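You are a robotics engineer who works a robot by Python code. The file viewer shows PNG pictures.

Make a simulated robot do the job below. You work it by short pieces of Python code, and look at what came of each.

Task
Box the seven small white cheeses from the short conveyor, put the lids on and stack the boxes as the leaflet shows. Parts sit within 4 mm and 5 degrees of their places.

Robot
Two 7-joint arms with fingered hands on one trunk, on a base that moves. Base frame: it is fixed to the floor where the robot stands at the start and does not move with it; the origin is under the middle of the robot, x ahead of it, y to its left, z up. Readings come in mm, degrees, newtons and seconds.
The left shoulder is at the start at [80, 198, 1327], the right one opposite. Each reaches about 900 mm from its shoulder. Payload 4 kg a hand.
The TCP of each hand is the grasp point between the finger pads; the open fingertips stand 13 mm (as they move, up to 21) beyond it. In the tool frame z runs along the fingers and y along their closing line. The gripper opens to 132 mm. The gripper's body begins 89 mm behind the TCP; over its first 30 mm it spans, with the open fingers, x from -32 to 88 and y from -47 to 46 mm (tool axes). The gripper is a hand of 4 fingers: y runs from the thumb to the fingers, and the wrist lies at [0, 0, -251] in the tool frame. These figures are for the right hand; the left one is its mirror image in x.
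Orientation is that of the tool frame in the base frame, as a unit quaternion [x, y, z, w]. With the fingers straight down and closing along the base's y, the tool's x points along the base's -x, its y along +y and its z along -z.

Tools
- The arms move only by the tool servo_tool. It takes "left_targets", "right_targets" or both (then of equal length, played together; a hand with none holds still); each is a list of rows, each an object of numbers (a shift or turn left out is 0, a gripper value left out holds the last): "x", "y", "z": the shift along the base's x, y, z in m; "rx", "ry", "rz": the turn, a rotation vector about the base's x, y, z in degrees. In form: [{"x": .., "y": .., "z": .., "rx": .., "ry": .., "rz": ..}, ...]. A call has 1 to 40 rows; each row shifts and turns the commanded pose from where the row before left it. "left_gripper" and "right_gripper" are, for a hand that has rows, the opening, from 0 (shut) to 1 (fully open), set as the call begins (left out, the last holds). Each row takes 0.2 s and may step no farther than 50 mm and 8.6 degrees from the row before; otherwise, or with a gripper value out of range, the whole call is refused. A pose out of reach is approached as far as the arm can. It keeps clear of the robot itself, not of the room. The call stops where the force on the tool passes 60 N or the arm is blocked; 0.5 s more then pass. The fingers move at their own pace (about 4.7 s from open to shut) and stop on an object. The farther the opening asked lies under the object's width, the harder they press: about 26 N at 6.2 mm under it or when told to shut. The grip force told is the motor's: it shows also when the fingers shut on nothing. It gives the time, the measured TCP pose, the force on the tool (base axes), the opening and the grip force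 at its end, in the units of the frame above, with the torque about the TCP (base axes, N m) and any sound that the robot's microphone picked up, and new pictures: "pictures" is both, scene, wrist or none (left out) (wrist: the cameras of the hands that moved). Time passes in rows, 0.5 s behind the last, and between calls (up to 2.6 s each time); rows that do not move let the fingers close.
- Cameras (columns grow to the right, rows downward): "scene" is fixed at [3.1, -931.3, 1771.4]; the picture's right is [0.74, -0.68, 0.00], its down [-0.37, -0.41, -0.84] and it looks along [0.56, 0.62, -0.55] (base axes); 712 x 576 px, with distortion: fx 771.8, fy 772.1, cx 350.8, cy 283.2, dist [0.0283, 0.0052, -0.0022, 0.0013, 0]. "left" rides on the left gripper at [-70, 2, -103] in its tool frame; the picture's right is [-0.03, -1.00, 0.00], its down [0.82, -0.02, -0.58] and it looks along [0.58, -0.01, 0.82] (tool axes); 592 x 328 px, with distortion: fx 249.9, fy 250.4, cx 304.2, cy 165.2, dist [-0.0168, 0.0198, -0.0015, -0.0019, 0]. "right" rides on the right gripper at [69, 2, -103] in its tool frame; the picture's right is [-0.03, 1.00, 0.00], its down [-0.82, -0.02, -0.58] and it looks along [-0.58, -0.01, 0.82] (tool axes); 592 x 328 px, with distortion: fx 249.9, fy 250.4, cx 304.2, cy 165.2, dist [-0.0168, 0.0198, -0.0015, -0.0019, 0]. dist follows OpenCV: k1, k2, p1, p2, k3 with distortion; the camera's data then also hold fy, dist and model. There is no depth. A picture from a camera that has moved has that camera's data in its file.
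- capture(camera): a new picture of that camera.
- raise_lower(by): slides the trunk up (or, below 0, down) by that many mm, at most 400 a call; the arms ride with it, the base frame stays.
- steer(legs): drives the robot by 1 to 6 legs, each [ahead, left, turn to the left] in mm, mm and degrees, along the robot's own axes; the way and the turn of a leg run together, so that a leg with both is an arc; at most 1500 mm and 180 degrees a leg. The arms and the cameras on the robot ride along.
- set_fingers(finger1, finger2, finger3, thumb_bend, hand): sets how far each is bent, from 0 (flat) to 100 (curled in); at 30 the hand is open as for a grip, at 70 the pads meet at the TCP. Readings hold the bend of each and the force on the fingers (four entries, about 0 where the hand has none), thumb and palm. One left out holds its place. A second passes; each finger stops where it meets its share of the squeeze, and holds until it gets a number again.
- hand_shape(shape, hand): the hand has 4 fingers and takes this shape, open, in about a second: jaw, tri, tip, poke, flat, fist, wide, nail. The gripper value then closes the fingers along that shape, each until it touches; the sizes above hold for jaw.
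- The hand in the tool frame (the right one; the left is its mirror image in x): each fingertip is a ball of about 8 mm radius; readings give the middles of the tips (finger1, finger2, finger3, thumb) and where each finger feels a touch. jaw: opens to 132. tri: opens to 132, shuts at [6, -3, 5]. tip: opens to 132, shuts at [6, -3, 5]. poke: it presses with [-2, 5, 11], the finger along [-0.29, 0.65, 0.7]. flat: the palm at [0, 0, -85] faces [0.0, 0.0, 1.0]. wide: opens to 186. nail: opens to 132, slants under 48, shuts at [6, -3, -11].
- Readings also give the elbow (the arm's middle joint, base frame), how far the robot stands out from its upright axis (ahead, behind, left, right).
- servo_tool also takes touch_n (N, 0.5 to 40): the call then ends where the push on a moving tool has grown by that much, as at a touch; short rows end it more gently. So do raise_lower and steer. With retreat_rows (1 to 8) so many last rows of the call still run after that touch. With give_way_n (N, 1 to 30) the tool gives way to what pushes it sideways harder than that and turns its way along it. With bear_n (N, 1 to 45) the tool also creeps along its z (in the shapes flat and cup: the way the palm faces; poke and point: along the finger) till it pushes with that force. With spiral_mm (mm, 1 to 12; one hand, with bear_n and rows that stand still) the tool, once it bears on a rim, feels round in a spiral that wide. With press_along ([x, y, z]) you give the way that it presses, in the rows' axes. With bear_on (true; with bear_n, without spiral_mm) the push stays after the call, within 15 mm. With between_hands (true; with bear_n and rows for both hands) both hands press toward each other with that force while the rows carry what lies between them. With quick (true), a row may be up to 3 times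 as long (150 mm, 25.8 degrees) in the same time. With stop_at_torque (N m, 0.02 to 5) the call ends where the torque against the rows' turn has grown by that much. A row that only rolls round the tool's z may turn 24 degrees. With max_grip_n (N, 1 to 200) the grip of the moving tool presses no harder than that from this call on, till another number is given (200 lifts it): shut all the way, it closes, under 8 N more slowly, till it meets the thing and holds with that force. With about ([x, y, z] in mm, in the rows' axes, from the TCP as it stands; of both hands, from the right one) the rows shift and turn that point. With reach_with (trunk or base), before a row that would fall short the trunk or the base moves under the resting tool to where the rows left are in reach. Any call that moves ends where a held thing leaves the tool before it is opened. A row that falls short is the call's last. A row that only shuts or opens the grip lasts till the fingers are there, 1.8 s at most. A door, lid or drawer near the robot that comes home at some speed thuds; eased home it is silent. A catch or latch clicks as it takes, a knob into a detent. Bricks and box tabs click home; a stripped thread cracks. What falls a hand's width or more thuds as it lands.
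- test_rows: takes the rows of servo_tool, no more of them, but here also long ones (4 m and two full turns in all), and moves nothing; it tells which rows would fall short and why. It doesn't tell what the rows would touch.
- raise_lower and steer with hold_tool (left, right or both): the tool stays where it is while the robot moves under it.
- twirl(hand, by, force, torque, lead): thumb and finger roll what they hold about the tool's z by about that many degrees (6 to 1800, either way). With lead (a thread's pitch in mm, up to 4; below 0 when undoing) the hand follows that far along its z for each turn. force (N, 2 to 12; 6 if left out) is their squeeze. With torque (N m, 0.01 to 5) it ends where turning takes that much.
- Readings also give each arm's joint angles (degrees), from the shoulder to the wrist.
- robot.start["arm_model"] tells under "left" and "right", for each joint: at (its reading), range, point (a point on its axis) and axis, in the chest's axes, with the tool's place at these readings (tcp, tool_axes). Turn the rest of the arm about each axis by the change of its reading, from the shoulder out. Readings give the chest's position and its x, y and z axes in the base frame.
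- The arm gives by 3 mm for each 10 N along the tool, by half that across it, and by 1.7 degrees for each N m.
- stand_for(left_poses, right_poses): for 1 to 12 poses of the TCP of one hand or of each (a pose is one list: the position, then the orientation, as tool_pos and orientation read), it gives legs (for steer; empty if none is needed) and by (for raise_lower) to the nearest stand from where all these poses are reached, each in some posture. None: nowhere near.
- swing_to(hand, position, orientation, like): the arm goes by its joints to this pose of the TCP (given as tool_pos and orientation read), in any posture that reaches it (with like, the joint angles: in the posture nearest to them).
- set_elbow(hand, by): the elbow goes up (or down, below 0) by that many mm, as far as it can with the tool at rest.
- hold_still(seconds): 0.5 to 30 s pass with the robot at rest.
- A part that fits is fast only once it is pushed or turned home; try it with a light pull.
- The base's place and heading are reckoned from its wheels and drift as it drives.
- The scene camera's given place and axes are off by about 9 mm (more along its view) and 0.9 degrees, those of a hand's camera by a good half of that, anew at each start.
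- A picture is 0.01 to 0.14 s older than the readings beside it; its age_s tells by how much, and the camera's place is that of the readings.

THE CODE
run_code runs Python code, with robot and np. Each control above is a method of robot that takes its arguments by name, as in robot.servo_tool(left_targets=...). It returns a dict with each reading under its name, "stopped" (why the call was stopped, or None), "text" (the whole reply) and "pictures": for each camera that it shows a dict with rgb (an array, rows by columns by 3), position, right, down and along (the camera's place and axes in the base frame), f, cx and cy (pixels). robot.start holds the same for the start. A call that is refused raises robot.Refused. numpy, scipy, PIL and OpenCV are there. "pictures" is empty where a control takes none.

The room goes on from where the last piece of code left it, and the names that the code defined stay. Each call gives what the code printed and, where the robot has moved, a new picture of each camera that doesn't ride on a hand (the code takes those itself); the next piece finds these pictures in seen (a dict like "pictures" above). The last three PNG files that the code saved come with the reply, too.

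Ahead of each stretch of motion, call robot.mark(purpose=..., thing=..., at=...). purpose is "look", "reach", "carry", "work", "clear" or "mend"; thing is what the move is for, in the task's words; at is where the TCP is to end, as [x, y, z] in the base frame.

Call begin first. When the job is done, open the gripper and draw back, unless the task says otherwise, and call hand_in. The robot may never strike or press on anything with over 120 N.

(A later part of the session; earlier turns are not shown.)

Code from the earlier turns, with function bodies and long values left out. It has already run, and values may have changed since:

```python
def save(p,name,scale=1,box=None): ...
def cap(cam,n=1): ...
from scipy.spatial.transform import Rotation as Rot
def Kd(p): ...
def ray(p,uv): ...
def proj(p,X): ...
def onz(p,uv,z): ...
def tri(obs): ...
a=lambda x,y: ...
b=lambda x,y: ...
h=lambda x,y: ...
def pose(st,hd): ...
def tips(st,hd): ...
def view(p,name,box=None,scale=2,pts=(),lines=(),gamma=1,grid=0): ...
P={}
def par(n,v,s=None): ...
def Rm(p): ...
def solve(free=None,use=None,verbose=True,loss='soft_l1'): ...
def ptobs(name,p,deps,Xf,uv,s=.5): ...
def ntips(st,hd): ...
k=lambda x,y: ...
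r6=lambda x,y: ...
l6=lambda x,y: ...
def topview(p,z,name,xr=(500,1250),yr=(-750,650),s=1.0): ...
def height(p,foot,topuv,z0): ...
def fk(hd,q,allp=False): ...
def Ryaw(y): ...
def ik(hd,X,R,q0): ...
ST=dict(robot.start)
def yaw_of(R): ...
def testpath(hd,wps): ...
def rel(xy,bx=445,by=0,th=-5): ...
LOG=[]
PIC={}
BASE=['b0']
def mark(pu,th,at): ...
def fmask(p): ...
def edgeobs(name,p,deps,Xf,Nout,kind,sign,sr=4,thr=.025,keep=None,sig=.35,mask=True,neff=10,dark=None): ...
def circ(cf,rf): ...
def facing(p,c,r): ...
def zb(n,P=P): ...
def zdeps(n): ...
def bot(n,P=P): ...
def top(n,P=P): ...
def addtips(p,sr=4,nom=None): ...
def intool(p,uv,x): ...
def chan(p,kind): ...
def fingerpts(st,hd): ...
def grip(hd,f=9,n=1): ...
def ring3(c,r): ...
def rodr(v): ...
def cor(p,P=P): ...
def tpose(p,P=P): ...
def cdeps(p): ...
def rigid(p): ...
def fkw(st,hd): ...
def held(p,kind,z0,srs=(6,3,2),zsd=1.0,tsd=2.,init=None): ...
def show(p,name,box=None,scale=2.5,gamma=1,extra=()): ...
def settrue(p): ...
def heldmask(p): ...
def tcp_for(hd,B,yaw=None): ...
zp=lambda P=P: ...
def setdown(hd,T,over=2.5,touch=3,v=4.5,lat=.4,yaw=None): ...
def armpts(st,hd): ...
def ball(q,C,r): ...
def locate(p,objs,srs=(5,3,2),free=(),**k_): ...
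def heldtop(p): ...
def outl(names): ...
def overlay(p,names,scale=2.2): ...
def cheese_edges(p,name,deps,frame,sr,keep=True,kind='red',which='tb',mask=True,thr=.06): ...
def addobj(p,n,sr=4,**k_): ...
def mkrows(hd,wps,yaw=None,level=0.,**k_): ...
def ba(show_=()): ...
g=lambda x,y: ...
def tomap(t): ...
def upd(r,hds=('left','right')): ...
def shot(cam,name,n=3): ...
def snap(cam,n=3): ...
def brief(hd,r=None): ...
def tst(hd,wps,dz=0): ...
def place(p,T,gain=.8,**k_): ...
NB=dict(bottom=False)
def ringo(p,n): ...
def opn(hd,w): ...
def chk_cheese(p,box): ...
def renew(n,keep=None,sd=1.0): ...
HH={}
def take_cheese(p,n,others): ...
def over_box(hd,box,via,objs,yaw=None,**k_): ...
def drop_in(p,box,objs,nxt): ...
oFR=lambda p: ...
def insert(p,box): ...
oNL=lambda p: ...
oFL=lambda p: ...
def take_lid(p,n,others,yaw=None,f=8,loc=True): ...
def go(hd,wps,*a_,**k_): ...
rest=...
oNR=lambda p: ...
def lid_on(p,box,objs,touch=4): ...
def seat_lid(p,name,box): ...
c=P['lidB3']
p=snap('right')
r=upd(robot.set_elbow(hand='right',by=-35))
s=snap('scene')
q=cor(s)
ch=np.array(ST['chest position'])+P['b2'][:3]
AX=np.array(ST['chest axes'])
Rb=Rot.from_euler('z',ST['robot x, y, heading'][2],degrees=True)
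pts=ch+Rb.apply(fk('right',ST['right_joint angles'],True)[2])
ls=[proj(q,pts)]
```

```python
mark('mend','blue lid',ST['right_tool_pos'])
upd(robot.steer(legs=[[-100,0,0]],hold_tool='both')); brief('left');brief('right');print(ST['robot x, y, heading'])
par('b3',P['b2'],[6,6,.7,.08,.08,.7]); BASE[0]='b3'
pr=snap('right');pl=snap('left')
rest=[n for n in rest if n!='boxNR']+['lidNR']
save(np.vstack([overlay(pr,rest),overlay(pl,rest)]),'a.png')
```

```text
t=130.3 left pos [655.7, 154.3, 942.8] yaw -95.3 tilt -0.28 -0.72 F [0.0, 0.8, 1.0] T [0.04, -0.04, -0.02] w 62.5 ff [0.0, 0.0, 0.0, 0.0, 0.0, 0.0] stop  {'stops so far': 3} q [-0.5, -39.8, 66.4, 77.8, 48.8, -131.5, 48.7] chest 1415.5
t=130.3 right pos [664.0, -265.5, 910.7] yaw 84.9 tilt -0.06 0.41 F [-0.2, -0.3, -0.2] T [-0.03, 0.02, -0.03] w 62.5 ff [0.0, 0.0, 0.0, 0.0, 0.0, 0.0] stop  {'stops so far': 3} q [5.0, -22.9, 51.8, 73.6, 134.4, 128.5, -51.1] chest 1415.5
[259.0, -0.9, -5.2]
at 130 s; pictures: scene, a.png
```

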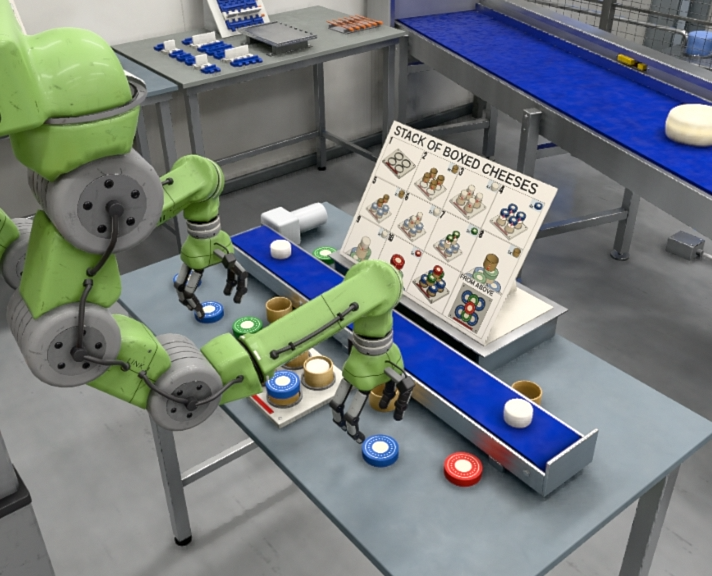

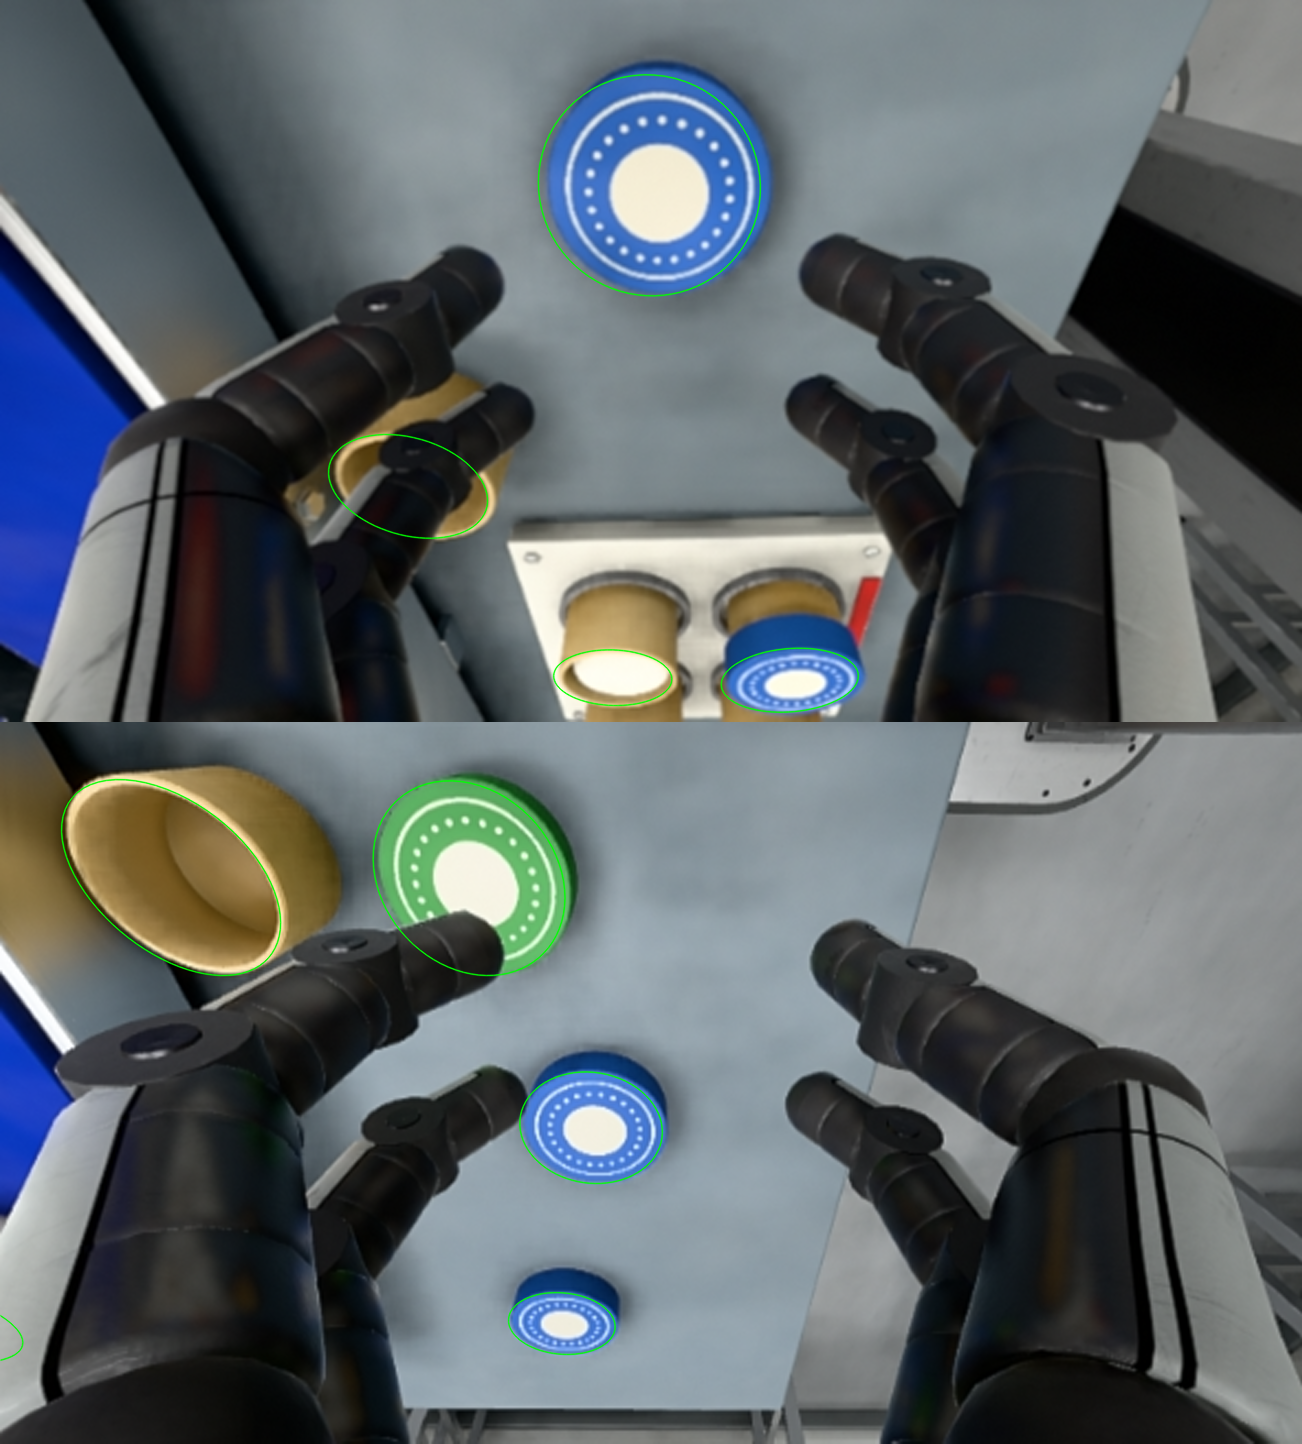

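```python
for sr in (6,3,2):
    for n in ('lidB3','boxD'): addobj(pr,n,sr)
    addobj(pr,'boxFR',min(sr,3),bottom=False,parts='i');addobj(pr,'lidNR',min(sr,3),bottom=False,parts='w')
    for n in ('boxB','lidG1','lidB2','lidB1'): addobj(pl,n,min(sr,4))
    solve(['b3',pr['pe'],pl['pe']],verbose=sr==2)
settrue(pr); mark('reach','blue lid',[*c,866])
go('right',[[*c,890]],yaw=85,v=16,level=.8)
p=snap('right'); p3=take_lid(p,'lidB3',['boxD',ringo(p,'rinFR'),ringo(p,'rinNR')])
def lid_over(hd,box,col,via,objs,yaw=None,lift=60,**k_):
    t0=np.array(ST[hd+'_tool_pos']); T=tcp_for(hd,top(box),yaw)
    mark('carry',col+' lid',T-[0,0,11.5])
    d=(np.array(via[-1][:2]) if via else t0[:2])-T[:2]; d/=np.linalg.norm(d)
    go(hd,[t0+[0,0,lift],*via,T+np.r_[d*18,28],T+[0,0,8]],yaw=yaw,blend=25,v=36,**k_)
    p=snap(hd); held(p,'lid',HH[hd][2],srs=(3,2),tsd=1.5,zsd=.5,init=HH[hd]); heldmask(p); locate(p,objs(p))
    print('target',tcp_for(hd,top(box))); return p
LW=dict(parts='wo',bottom=False)
oFR=lambda p:[('boxFL',NB),ringo(p,'rinNR'),ringo(p,'rinFR'),'lidG1',('boxB',dict(parts='i')),('lidNR',LW)]
p=lid_over('right','boxFR','blue',[],oFR,yaw=85)
save(np.vstack([show(p3,None,scale=2),show(p,None,scale=2)]),'a.png')
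```

```text
b3 [-2.46 -0.64 -0.06  0.01 -0.11  0.14] +- [0.5  0.5  0.45 0.05 0.08 0.07]
peR37 [ 0.09  0.11 -0.44 -0.01 -0.08 -0.06] +- [0.56 0.5  0.51 0.07 0.1  0.07]
peL29 [-0.06 -0.1   0.95 -0.01 -0.03  0.04] +- [0.56 0.5  0.48 0.06 0.08 0.07]
3 rows t=131.3 right pos [662.4, -286.3, 888.9] yaw 84.9 tilt 0.09 0.24 F [-0.8, -0.2, -0.9] T [0.01, -0.02, 0.01] w 62.5 ff [0.0, 0.0, 0.1, 0.1, 0.1, 0.0] stop  {'stops so far': 3} q [8.4, -22.3, 49.5, 71.2, 138.3, 121.8, -50.4] chest 1420.0
peR38 [ 0.1  -0.38 -0.15 -0.01  0.11 -0.07] +- [0.08 0.11 0.18 0.05 0.07 0.05]
lidB3 [ 664.02 -287.42] +- [0.03 0.04]
{'R38:lidB3.o': 0.31, 'R38:lidB3.w': 0.25, 'R38:lidB3.b': 0.4, 'R38:boxD.o': 0.8, 'R38:boxD.i': 0.37, 'R38:boxD.b': 0.15, 'R38:rinFR.on': 0.29, 'R38:rinNR.on': 0.24}
true tcp [ 662.3 -286.6  889.8] dev [ 950.   -88.7 1036.3]
3 rows t=132.3 right pos [665.2, -286.8, 866.4] yaw 84.9 tilt 0.09 0.24 F [0.7, -0.2, -1.2] T [-0.05, 0.04, -0.01] w 62.5 ff [0.0, 0.0, 0.1, 0.0, 0.0, 0.0] stop  {'stops so far': 3} q [8.5, -19.9, 45.5, 69.5, 141.1, 116.7, -47.6] chest 1420.0
peR39 [-0.47 -0.3  -0.08  0.05  0.08 -0.11] +- [0.06 0.1  0.15 0.04 0.06 0.05]
{'R39:lidB3.o': 0.38, 'R39:lidB3.w': 0.31, 'R39:lidB3.b': 0.28, 'R39:boxD.o': 0.63, 'R39:boxD.i': 0.43, 'R39:boxD.b': 0.43, 'R39:rinFR.on': 0.32, 'R39:rinNR.on': 0.38}
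true tcp [ 664.8 -287.3  866.4] dev [ 950.8  -88.6 1036.8]
z0 0.41332482289624295
t=133.8 right pos [665.2, -286.9, 866.6] yaw 84.9 tilt 0.09 0.24 F [-0.3, 0.1, 0.3] T [0.01, 0.0, -0.02] w 44.7 ff [6.5, 6.7, 6.7, 0.1, 5.9, 0.0] stop  {'right_mean force': [0.07, -0.09, 0.19], 'stops so far': 3} q [8.5, -20.0, 45.6, 69.6, 141.1, 116.7, -47.6] chest 1420.0
held [ 0.07 -0.51 -0.19 -0.88  0.82] {'R40:h.w': 0.21, 'R40:h.o': 0.24, 'R40:h.b': 0.22}
10 rows t=136.4 right pos [709.0, -85.2, 918.4] yaw 84.9 tilt 0.08 0.08 F [0.0, -0.3, -0.3] T [-0.01, -0.01, -0.04] w 44.7 ff [6.4, 6.6, 6.5, 0.0, 6.0, 0.0] stop  {'stops so far': 3} q [-22.1, -9.5, 45.2, 66.8, 134.2, 128.3, -23.8] chest 1419.7
held [-0.53 -0.61  0.64 -1.11  0.69] {'R41:h.w': 0.2, 'R41:h.o': 0.41, 'R41:h.b': 0.28}
peR41 [-0.36  0.04  0.8  -0.02  0.05 -0.01] +- [0.1  0.06 0.11 0.04 0.07 0.03]
{'R41:boxFL.o': 0.23, 'R41:boxFL.i': 0.28, 'R41:rinNR.on': 0.15, 'R41:rinFR.on': 0.17, 'R41:lidG1.o': 0.21, 'R41:lidG1.w': 0.13, 'R41:lidG1.b': 0.23, 'R41:boxB.i': 0.58, 'R41:boxB.b': 0.14, 'R41:lidNR.o': 0.78, 'R41:lidNR.w': 0.28}
true tcp [707.4 -85.8 919.2] dev [ 950.6  -87.9 1037. ]
target [707.4 -87.1 911.9]
at 136 s; pictures: scene, a.png
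```

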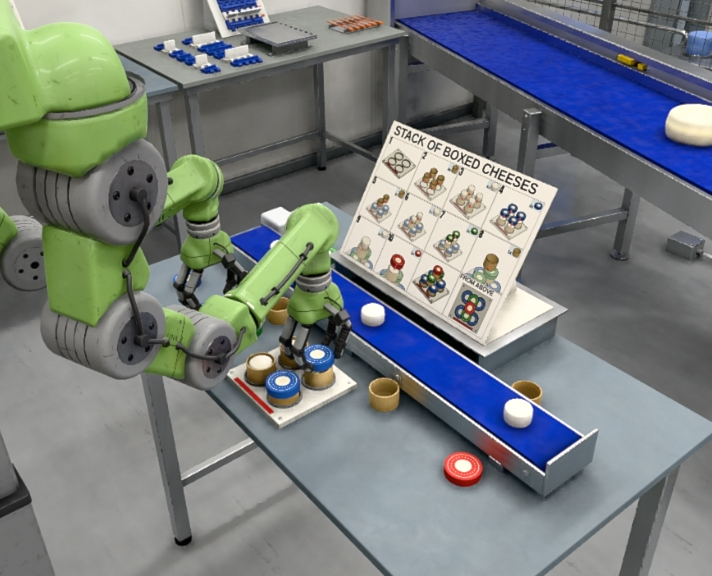

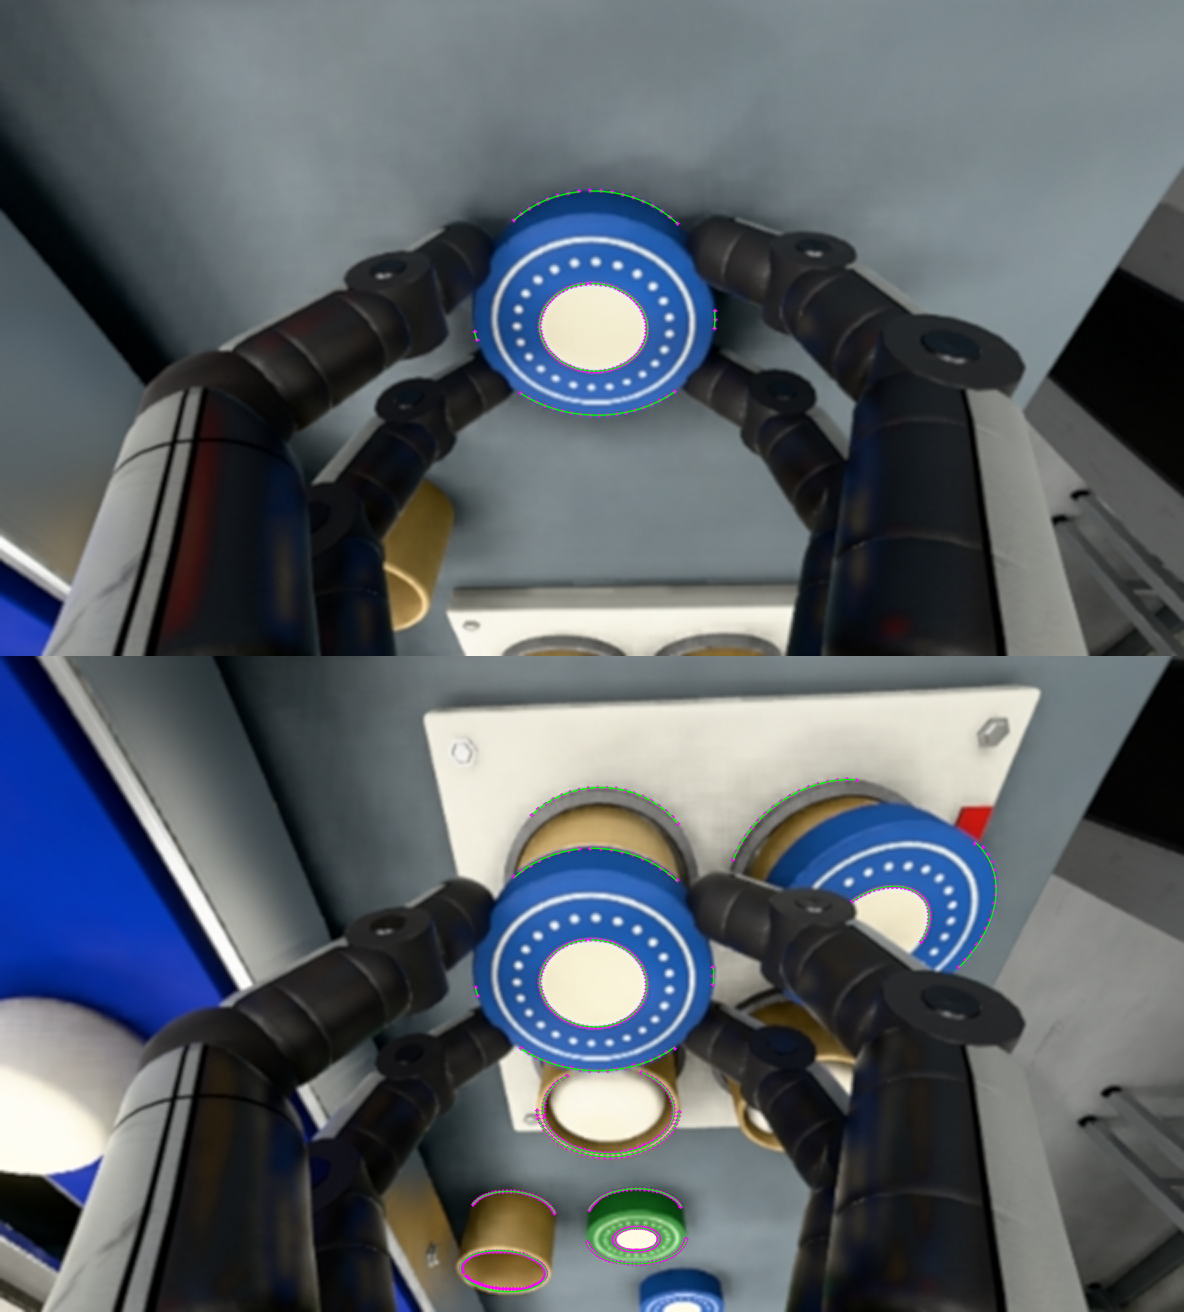

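```python
def lid_finish(p,name,box,col,objs,nxt,touch=7):
    hd=p['cam']; p=lid_on(p,box,objs,touch=touch); d=heldtop(p)-top(box)
    assert 1.5<d[2]<4.6 and np.linalg.norm(d[:2])<2.5,d
    seat_lid(p,name,box); mark('clear',col+' lid',nxt); opn(hd,55)
    p=snap(hd); locate(p,[(name,LW)]+objs(p),free=[name]); print(ST[hd+'_fingertips']); return p
p=lid_finish(p,'lidFR','boxFR','blue',oFR,[*P['boxD'],930])
show(p,'a.png',scale=2)
# conveyor side
u=np.array([np.sin(np.radians(4.8)),np.cos(np.radians(4.8)),0]); nx=np.array([u[1],-u[0],0])
def railline(x,z,y0=-204): return np.array([x,y0,z])+np.outer(np.linspace(-300,500,81),u)
ims=[]
for nm in ('R15','R1','R13','L13'):
    q=cor(PIC[nm]); ls=[]
    for L in (railline(790,914),):
        m=((L-q['position'])@q['along']/np.linalg.norm(L-q['position'],axis=1))>.55; ls.append(proj(q,L[m]))
    ims.append(view(PIC[nm],None,None,1.5,lines=ls,grid=50))
save(np.vstack([np.hstack(ims[:2]),np.hstack(ims[2:])]),'b.png')
```

```text
7 rows t=138.6 right pos [707.8, -88.0, 900.5] yaw 84.7 tilt 0.41 0.06 F [0.1, -0.3, 1.9] T [0.0, -0.03, -0.02] w 44.7 ff [6.9, 6.5, 6.9, 0.0, 6.3, 0.0] stop stopped in row 7 (right hand): the force on the tool changed by as much as was asked; the commanded pose now l {'stops so far': 3} q [-21.8, -8.7, 41.9, 66.8, 136.9, 123.7, -21.2] chest 1419.7
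held [-0.29 -0.32  0.17 -1.07  0.64] {'R42:h.w': 0.16, 'R42:h.o': 0.42, 'R42:h.b': 0.53}
peR42 [-0.79 -0.31 -0.64 -0.03  0.14  0.05] +- [0.08 0.05 0.1  0.04 0.07 0.03]
{'R42:boxFL.o': 0.16, 'R42:boxFL.i': 0.36, 'R42:rinNR.on': 0.29, 'R42:rinFR.on': 0.23, 'R42:lidG1.o': 0.29, 'R42:lidG1.w': 0.17, 'R42:lidG1.b': 0.16, 'R42:boxB.i': 0.4, 'R42:boxB.b': 0.18, 'R42:lidNR.o': 0.88, 'R42:lidNR.w': 0.44}
true tcp [707.8 -88.3 899.9] dev [ 951.   -89.3 1041.1]
lid top vs box top [ 0.3 -1.3  3.2]
t=139.8 right pos [706.1, -88.4, 898.4] yaw 85.4 tilt 0.08 0.08 F [0.0, -0.4, 0.3] T [0.0, -0.03, 0.0] w 55.1 ff [0.1, 0.0, 0.0, 0.0, 0.1, 0.0] stop  {'right_mean force': [-0.04, -0.04, 1.18], 'stops so far': 3} q [-21.9, -8.8, 42.0, 66.7, 136.9, 123.8, -21.8] chest 1419.7
peR43 [ 0.68 -0.59  0.36 -0.06  0.06 -0.01] +- [0.08 0.05 0.09 0.04 0.06 0.03]
lidFR [707.62 -87.86] +- [0.1 0.1]
{'R43:lidFR.o': 0.46, 'R43:lidFR.w': 0.15, 'R43:boxFL.o': 0.21, 'R43:boxFL.i': 0.3, 'R43:rinNR.on': 0.29, 'R43:rinFR.on': 0.21, 'R43:lidG1.o': 0.51, 'R43:lidG1.w': 0.15, 'R43:lidG1.b': 0.18, 'R43:boxB.i': 0.35, 'R43:boxB.b': 0.2, 'R43:lidNR.o': 0.96, 'R43:lidNR.w': 0.64}
true tcp [706.6 -88.2 899.2] dev [ 949.8  -89.1 1040.4]
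[[17.9, 34.6, 5.1], [-18.3, 34.9, 5.1], [-18.3, -34.9, 5.0], [19.3, -34.6, 5.5]]
at 140 s; pictures: scene, a.png, b.png
```

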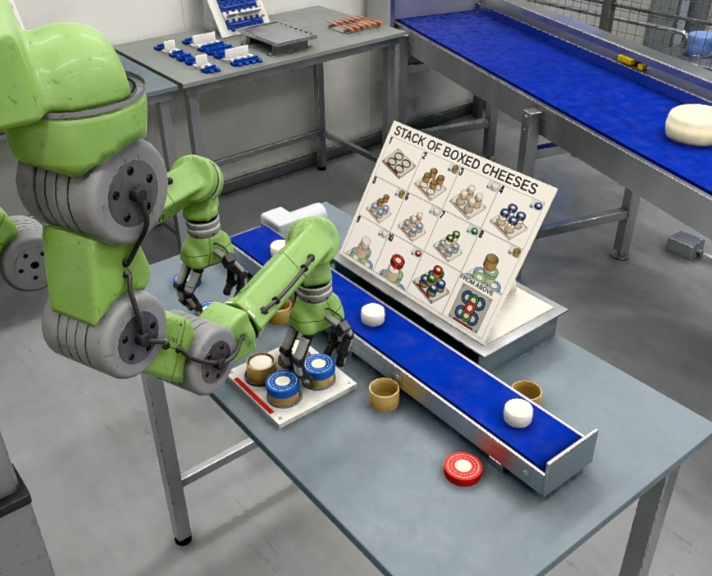

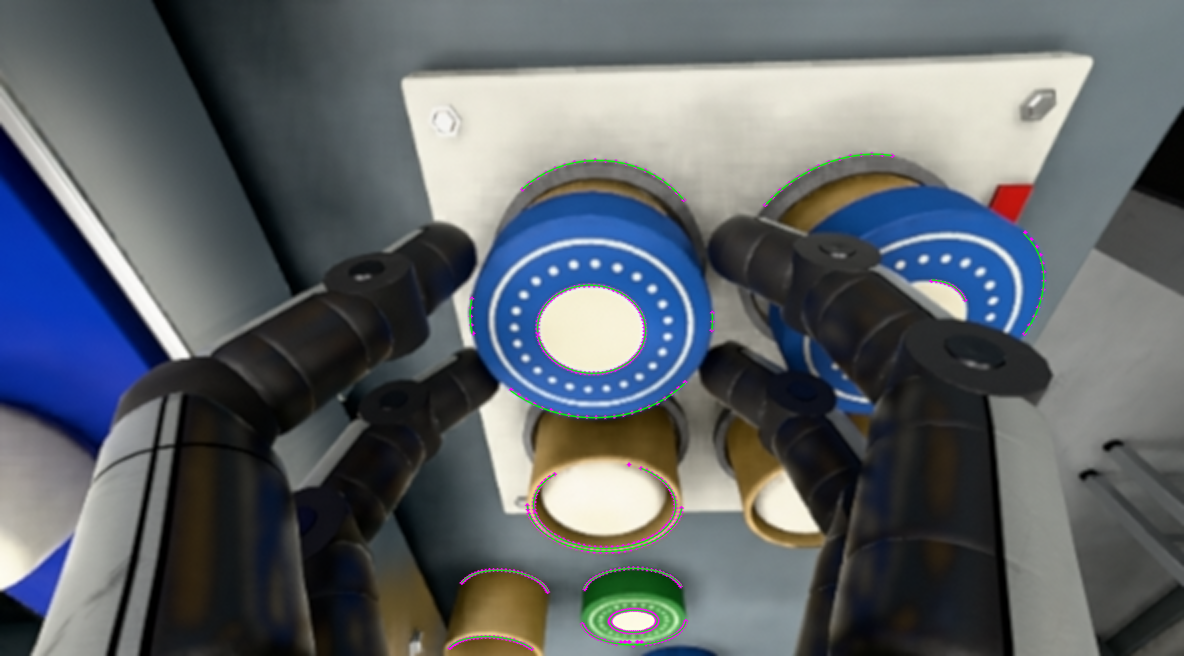

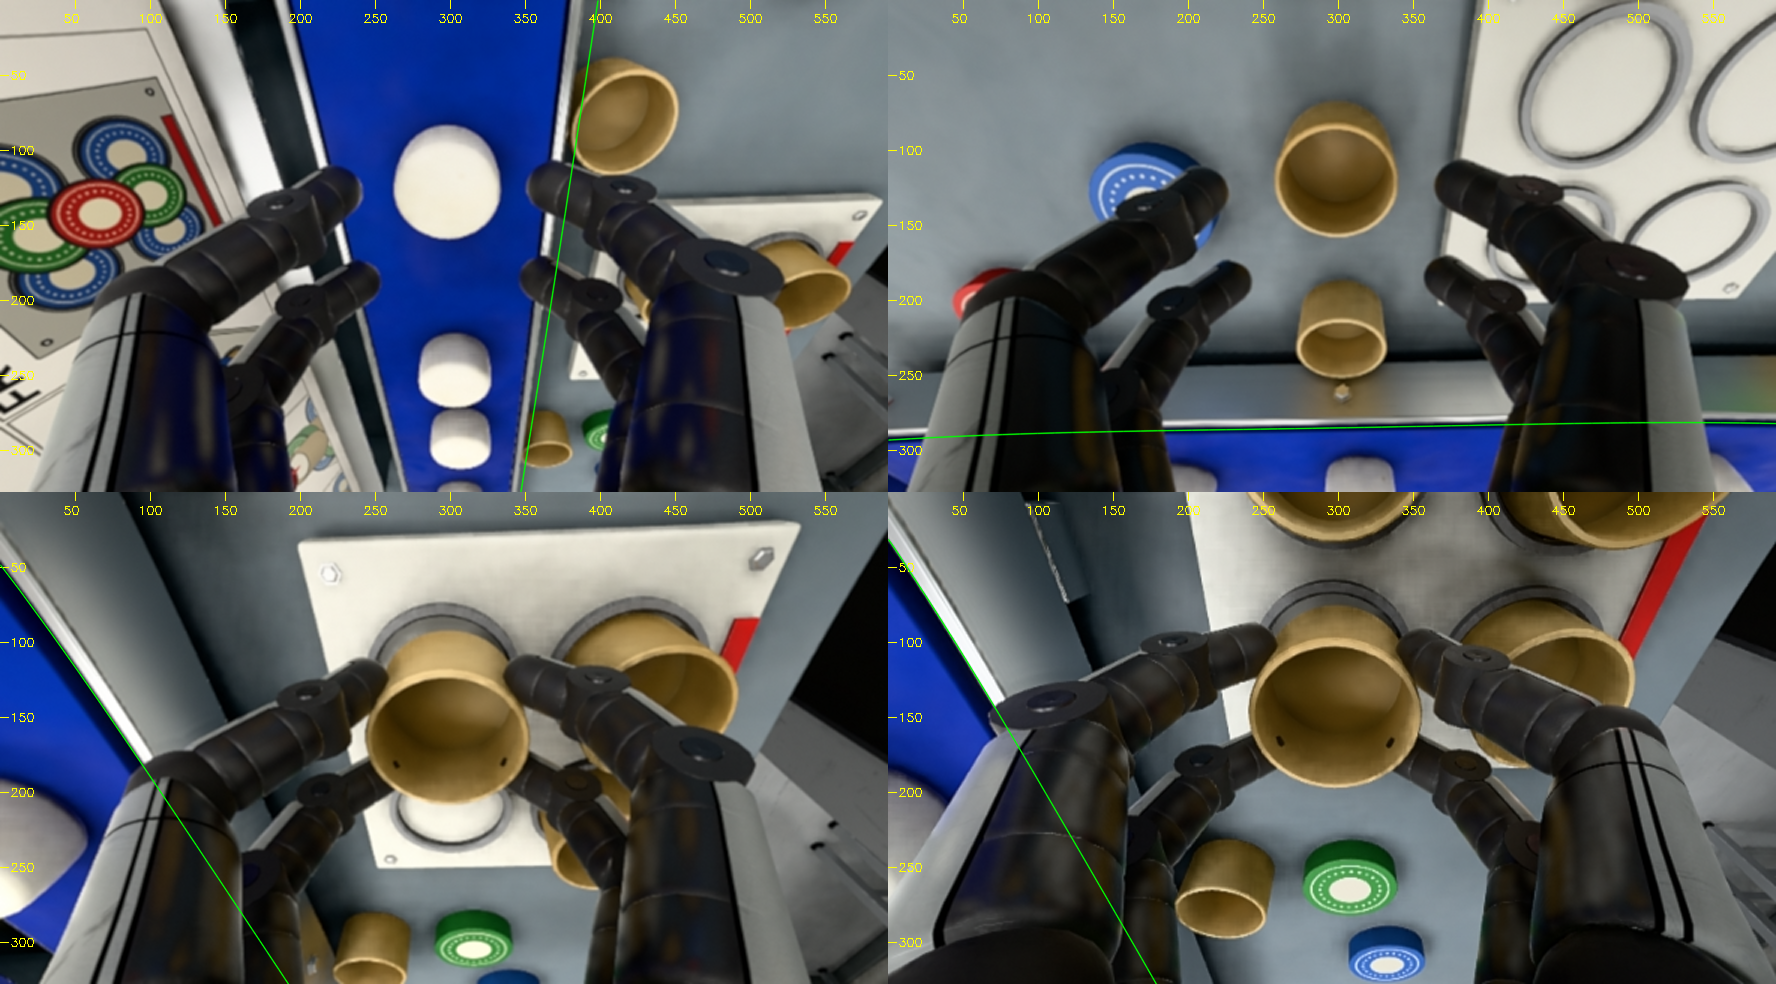

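```python
settrue(p); t0=np.array(ST['right_tool_pos']); E=np.array([748,-262,940.])
mark('clear','blue lid',E)
go('right',[t0+[0,0,40],E],yaw=-5,blend=14,v=36,yspan=(.13,1))
c=P['lidB2']; mark('reach','blue lid',[*c,866])
go('left',[[c[0],c[1]-10,915],[*c,892]],yaw=-95,v=24,blend=20,level=.9)
p=snap('left'); p3=take_lid(p,'lidB2',['lidB1'])
oNL=lambda p:[('boxFL',NB),ringo(p,'rinNL'),ringo(p,'rinFL'),'lidG1',('lidNR',dict(parts='o',bottom=False)),('lidFR',dict(parts='o',bottom=False))]
p=lid_over('left','boxNL','blue',[],oNL,yaw=-95)
save(np.vstack([show(p3,None,scale=2),show(p,None,scale=2)]),'a.png')
```

```text
14 rows t=143.2 right pos [749.8, -262.9, 940.1] yaw -5.2 tilt 0.00 0.00 F [0.1, 0.0, 0.6] T [-0.01, 0.02, 0.0] w 54.8 ff [0.1, 0.0, 0.1, 0.1, 0.0, 0.1] stop  {'stops so far': 3} q [2.5, 0.6, 35.9, 70.2, 129.3, 135.5, 36.8] chest 1419.7
6 rows t=144.9 left pos [691.9, 237.7, 892.5] yaw -95.1 tilt 0.15 -0.17 F [-0.3, -0.6, 0.1] T [0.03, -0.01, 0.02] w 62.5 ff [0.0, 0.1, 0.1, 0.0, 0.0, 0.0] stop  {'stops so far': 3} q [13.5, -27.6, 55.0, 70.1, 41.3, -120.2, 27.6] chest 1419.7
peL30 [-0.83 -0.74  0.85  0.05  0.01 -0.02] +- [0.09 0.11 0.2  0.07 0.09 0.05]
lidB2 [690.26 237.25] +- [0.04 0.05]
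{'L30:lidB2.o': 0.23, 'L30:lidB2.w': 0.35, 'L30:lidB2.b': 0.32, 'L30:lidB1.o': 0.24, 'L30:lidB1.w': 0.15, 'L30:lidB1.b': 0.25}
true tcp [690.9 236.4 891.9] dev [ 950.    89.3 1090.2]
3 rows t=145.8 left pos [689.9, 237.4, 865.4] yaw -95.1 tilt 0.07 -0.25 F [0.7, -0.9, 0.2] T [0.02, 0.04, 0.0] w 62.7 ff [0.0, 0.0, 0.1, 0.0, 0.1, 0.0] stop  {'stops so far': 3} q [13.7, -25.5, 50.9, 68.4, 38.2, -114.7, 24.4] chest 1420.1
peL31 [ 0.31 -0.16  0.89  0.07 -0.   -0.03] +- [0.06 0.09 0.15 0.06 0.09 0.04]
{'L31:lidB2.o': 0.26, 'L31:lidB2.w': 0.45, 'L31:lidB2.b': 0.21, 'L31:lidB1.o': 0.28, 'L31:lidB1.w': 0.2, 'L31:lidB1.b': 0.31}
true tcp [690.7 237.9 865.4] dev [ 950.5   90.  1089.7]
z0 -0.5098402359562897
t=147.4 left pos [689.7, 237.1, 865.2] yaw -95.1 tilt 0.15 -0.17 F [-0.4, 0.2, 0.5] T [0.04, 0.02, -0.04] w 44.5 ff [7.2, 7.1, 6.4, 0.0, 7.8, 0.0] stop  {'left_mean force': [-0.15, -0.03, 0.53], 'stops so far': 3} q [13.7, -25.6, 50.9, 68.5, 38.2, -114.5, 24.3] chest 1420.0
held [-0.45  0.12 -1.41  0.31 -0.92] {'L32:h.w': 0.28, 'L32:h.o': 0.25, 'L32:h.b': 0.25}
11 rows t=150.0 left pos [640.7, -7.3, 915.3] yaw -95.1 tilt 0.24 -0.09 F [-0.1, -0.6, -0.1] T [0.01, 0.0, -0.02] w 44.5 ff [7.1, 7.3, 6.5, 0.1, 7.8, 0.1] stop  {'stops so far': 3} q [-29.2, -30.7, 64.5, 64.8, 41.8, -121.7, 71.1] chest 1420.3
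held [-0.15  0.1  -0.92  0.34 -0.65] {'L33:h.w': 0.19, 'L33:h.o': 0.27, 'L33:h.b': 0.45}
peL33 [0.36 0.5  0.97 0.03 0.03 0.02] +- [0.08 0.04 0.15 0.04 0.08 0.03]
{'L33:boxFL.o': 0.47, 'L33:boxFL.i': 0.42, 'L33:rinNL.on': 0.25, 'L33:rinFL.on': 0.24, 'L33:lidG1.o': 0.18, 'L33:lidG1.w': 0.15, 'L33:lidG1.b': 0.16, 'L33:lidNR.o': 0.33, 'L33:lidFR.o': 0.34}
true tcp [641.   -7.4 915.6] dev [ 951.8   88.9 1087.5]
target [639.7  -6.7 910.3]
at 150 s; pictures: scene, a.png
```

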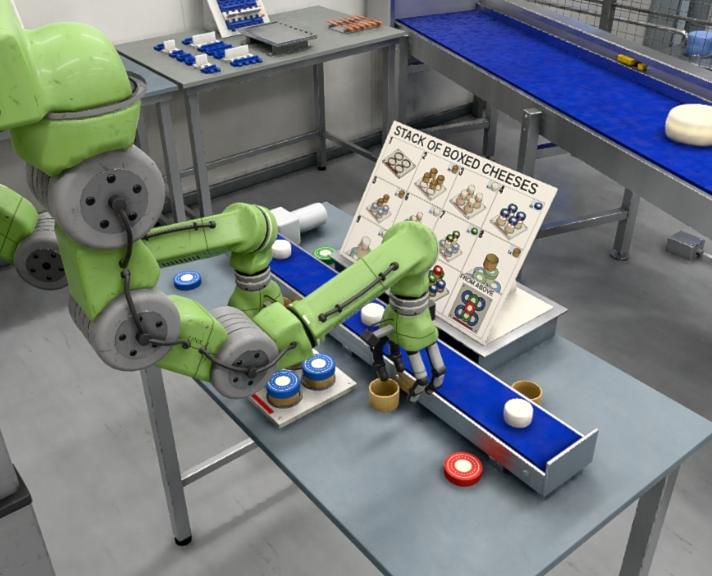

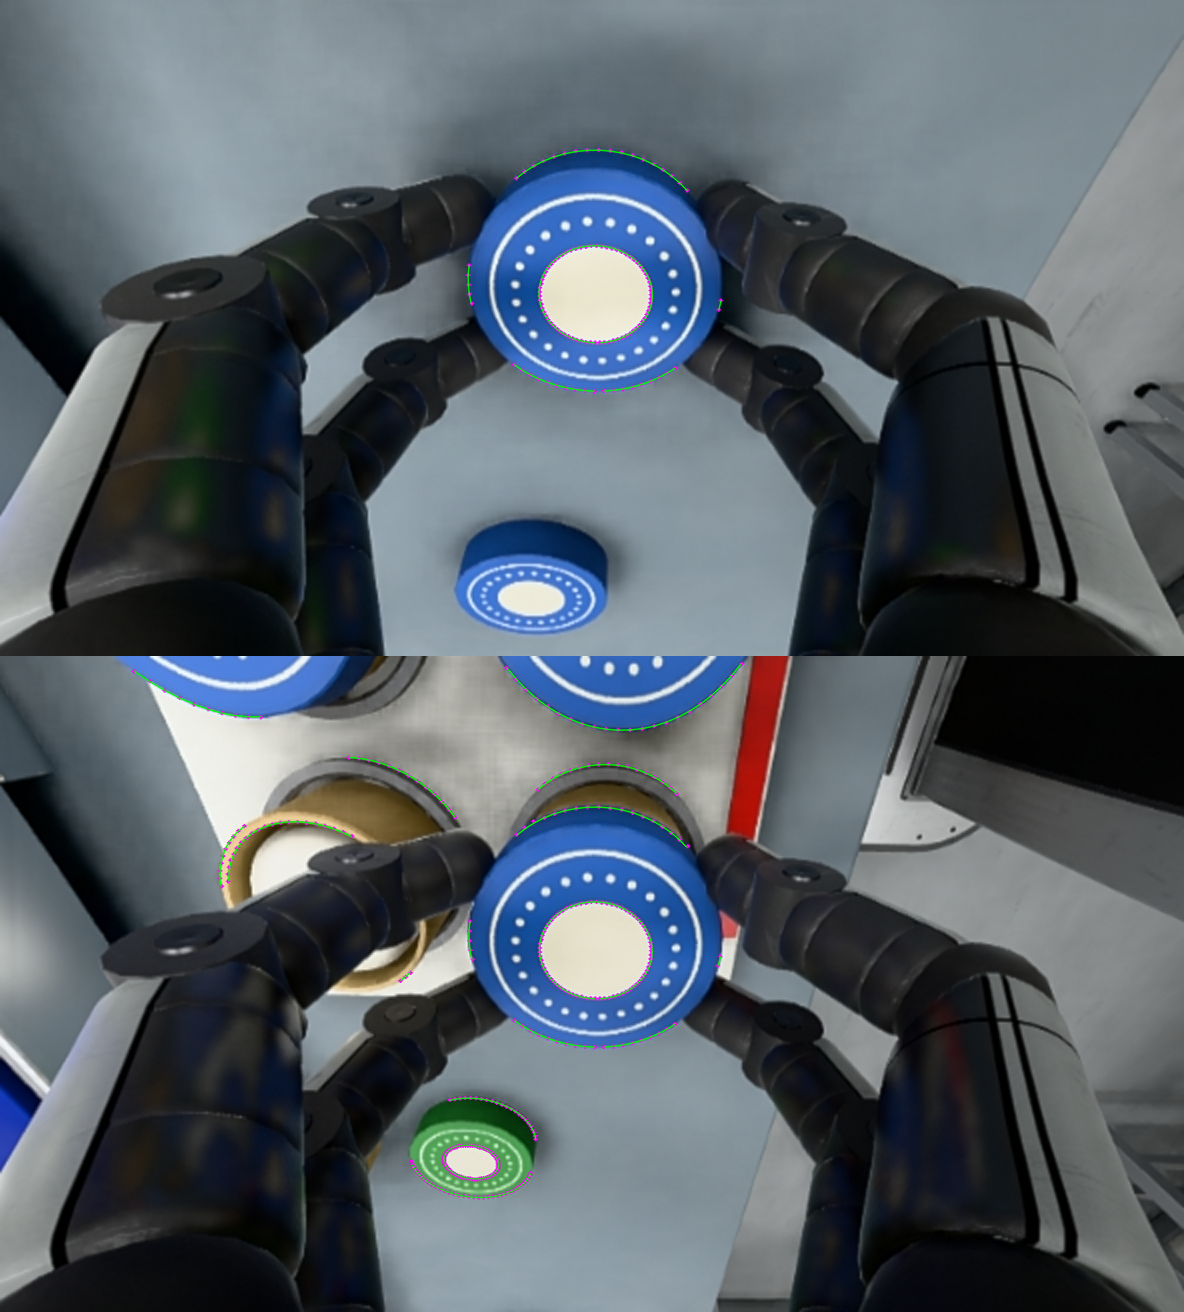

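```python
c=P['lidB1']
p=lid_finish(p,'lidNL','boxNL','blue',oNL,[*c,892]); A1=show(p,None,scale=2)
settrue(p); t0=np.array(ST['left_tool_pos']); mark('reach','blue lid',[*c,866])
go('left',[t0+[0,0,38],[690,170,932],[*c,918],[*c,892]],yaw=-95,w=63,blend=[14,40,14],v=42)
p=snap('left'); p3=take_lid(p,'lidB1',[])
LO=dict(parts='o',bottom=False)
oFL=lambda p:[('lidNL',LW),ringo(p,'rinNL'),ringo(p,'rinFL'),'lidG1','boxB',('lidNR',LO),('lidFR',LO)]
p=lid_over('left','boxFL','blue',[],oFL,yaw=-95)
save(np.vstack([A1,show(p,None,scale=2)]),'a.png')
```

```text
7 rows t=151.7 left pos [639.7, -7.1, 898.2] yaw -95.2 tilt 0.39 -0.42 F [-1.0, 0.4, 6.1] T [-0.03, 0.01, 0.01] w 44.5 ff [7.3, 7.3, 6.8, 0.0, 8.0, 0.0] stop  {'stops so far': 3} q [-29.2, -29.8, 61.7, 64.3, 39.8, -117.9, 69.0] chest 1420.2
held [-0.14 -0.01 -1.44  0.36 -0.85] {'L34:h.w': 0.2, 'L34:h.o': 0.38, 'L34:h.b': 0.6}
peL34 [-0.69  0.21  1.17  0.06 -0.02  0.02] +- [0.06 0.04 0.13 0.03 0.08 0.02]
{'L34:boxFL.o': 0.74, 'L34:boxFL.i': 0.55, 'L34:rinNL.on': 0.3, 'L34:rinFL.on': 0.29, 'L34:lidG1.o': 0.22, 'L34:lidG1.w': 0.16, 'L34:lidG1.b': 0.21, 'L34:lidNR.o': 0.35, 'L34:lidFR.o': 0.49}
true tcp [639.6  -7.2 898.3] dev [ 951.6   88.5 1091.5]
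lid top vs box top [-0.  -0.3  3.2]
t=153.8 left pos [639.9, -6.8, 899.5] yaw -95.1 tilt 0.15 -0.17 F [0.2, 1.1, 0.3] T [-0.01, -0.01, -0.02] w 54.7 ff [0.0, 0.0, 0.0, 0.0, 0.0, 0.0] stop  {'left_mean force': [0.08, 0.07, 0.13], 'stops so far': 3} q [-29.1, -29.8, 62.0, 64.2, 39.9, -118.2, 69.1] chest 1420.8
peL35 [ 0.22 -0.25  1.22 -0.01  0.05 -0.05] +- [0.06 0.03 0.12 0.03 0.08 0.02]
lidNL [640.02  -6.89] +- [0.08 0.1 ]
{'L35:lidNL.o': 0.43, 'L35:lidNL.w': 0.24, 'L35:boxFL.o': 0.45, 'L35:boxFL.i': 0.76, 'L35:rinNL.on': 0.34, 'L35:rinFL.on': 0.29, 'L35:lidG1.o': 0.21, 'L35:lidG1.w': 0.18, 'L35:lidG1.b': 0.13, 'L35:lidNR.o': 0.37, 'L35:lidFR.o': 0.38}
true tcp [640.   -6.8 899.2] dev [ 951.9   88.9 1092.4]
[[-17.7, 34.7, 4.8], [18.1, 35.6, 4.6], [18.1, -35.2, 5.2], [-17.4, -35.2, 5.0]]
14 rows t=157.6 left pos [723.9, 373.8, 890.8] yaw -95.1 tilt 0.15 -0.17 F [0.2, -0.1, -0.8] T [0.01, 0.0, 0.02] w 62.6 ff [0.0, 0.0, 0.0, 0.0, 0.0, 0.0] stop  {'stops so far': 3} q [31.9, -10.6, 50.6, 55.8, 40.0, -117.7, 7.8] chest 1417.2
peL36 [-0.17 -0.08  0.49  0.04 -0.   -0.  ] +- [0.1  0.14 0.22 0.1  0.1  0.1 ]
lidB1 [726.29 373.01] +- [0.06 0.07]
{'L36:lidB1.o': 0.19, 'L36:lidB1.w': 0.37, 'L36:lidB1.b': 0.37}
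true tcp [723.9 373.4 889.9] dev [ 949.5   89.3 1090.3]
3 rows t=158.5 left pos [725.8, 373.6, 864.9] yaw -95.1 tilt 0.15 -0.17 F [-0.7, -1.0, 0.6] T [-0.02, -0.02, 0.02] w 62.6 ff [0.0, 0.1, 0.1, 0.1, 0.1, 0.1] stop  {'stops so far': 3} q [31.8, -8.8, 48.0, 52.1, 36.5, -111.1, 4.4] chest 1419.4
peL37 [ 0.45 -0.13  1.06  0.06 -0.    0.  ] +- [0.06 0.1  0.16 0.11 0.1  0.1 ]
{'L37:lidB1.o': 0.25, 'L37:lidB1.w': 0.48, 'L37:lidB1.b': 0.2}
true tcp [726.4 373.7 865.2] dev [ 949.6   89.9 1089.7]
z0 -0.7053281783437342
t=160.0 left pos [725.7, 373.2, 864.7] yaw -95.1 tilt -0.01 -0.16 F [-0.5, 0.0, 1.3] T [0.03, 0.05, 0.02] w 44.7 ff [6.4, 6.5, 7.2, 0.1, 6.7, 0.0] stop  {'left_mean force': [-0.03, 0.02, 0.99], 'stops so far': 3} q [31.6, -8.7, 47.9, 52.1, 36.3, -111.1, 4.5] chest 1419.5
held [ 0.41 -0.49 -1.65 -0.5  -1.37] {'L38:h.w': 0.32, 'L38:h.o': 0.22, 'L38:h.b': 0.27}
15 rows t=163.9 left pos [714.5, -14.5, 916.1] yaw -94.6 tilt 0.08 0.08 F [0.0, 0.1, -0.4] T [-0.02, 0.02, -0.02] w 44.5 ff [6.7, 6.1, 6.2, 0.1, 6.2, 0.0] stop  {'stops so far': 3} q [-24.3, -16.2, 66.5, 44.3, 38.6, -116.1, 63.6] chest 1419.7
held [ 0.7  -0.37 -1.12 -0.17 -1.47] {'L39:h.w': 0.22, 'L39:h.o': 0.22, 'L39:h.b': 0.44}
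peL39 [-0.23  0.14  0.69  0.01  0.15  0.02] +- [0.08 0.04 0.1  0.04 0.06 0.02]
{'L39:lidNL.o': 0.84, 'L39:lidNL.w': 0.58, 'L39:rinNL.on': 0.27, 'L39:rinFL.on': 0.18, 'L39:lidG1.o': 0.21, 'L39:lidG1.w': 0.14, 'L39:lidG1.b': 0.17, 'L39:boxB.o': 0.34, 'L39:boxB.i': 0.25, 'L39:boxB.b': 0.22, 'L39:lidNR.o': 0.92, 'L39:lidFR.o': 0.39}
true tcp [714.7 -14.5 915.9] dev [ 950.9   87.9 1088. ]
target [713.4 -12.7 910.1]
at 164 s; pictures: scene, a.png
```

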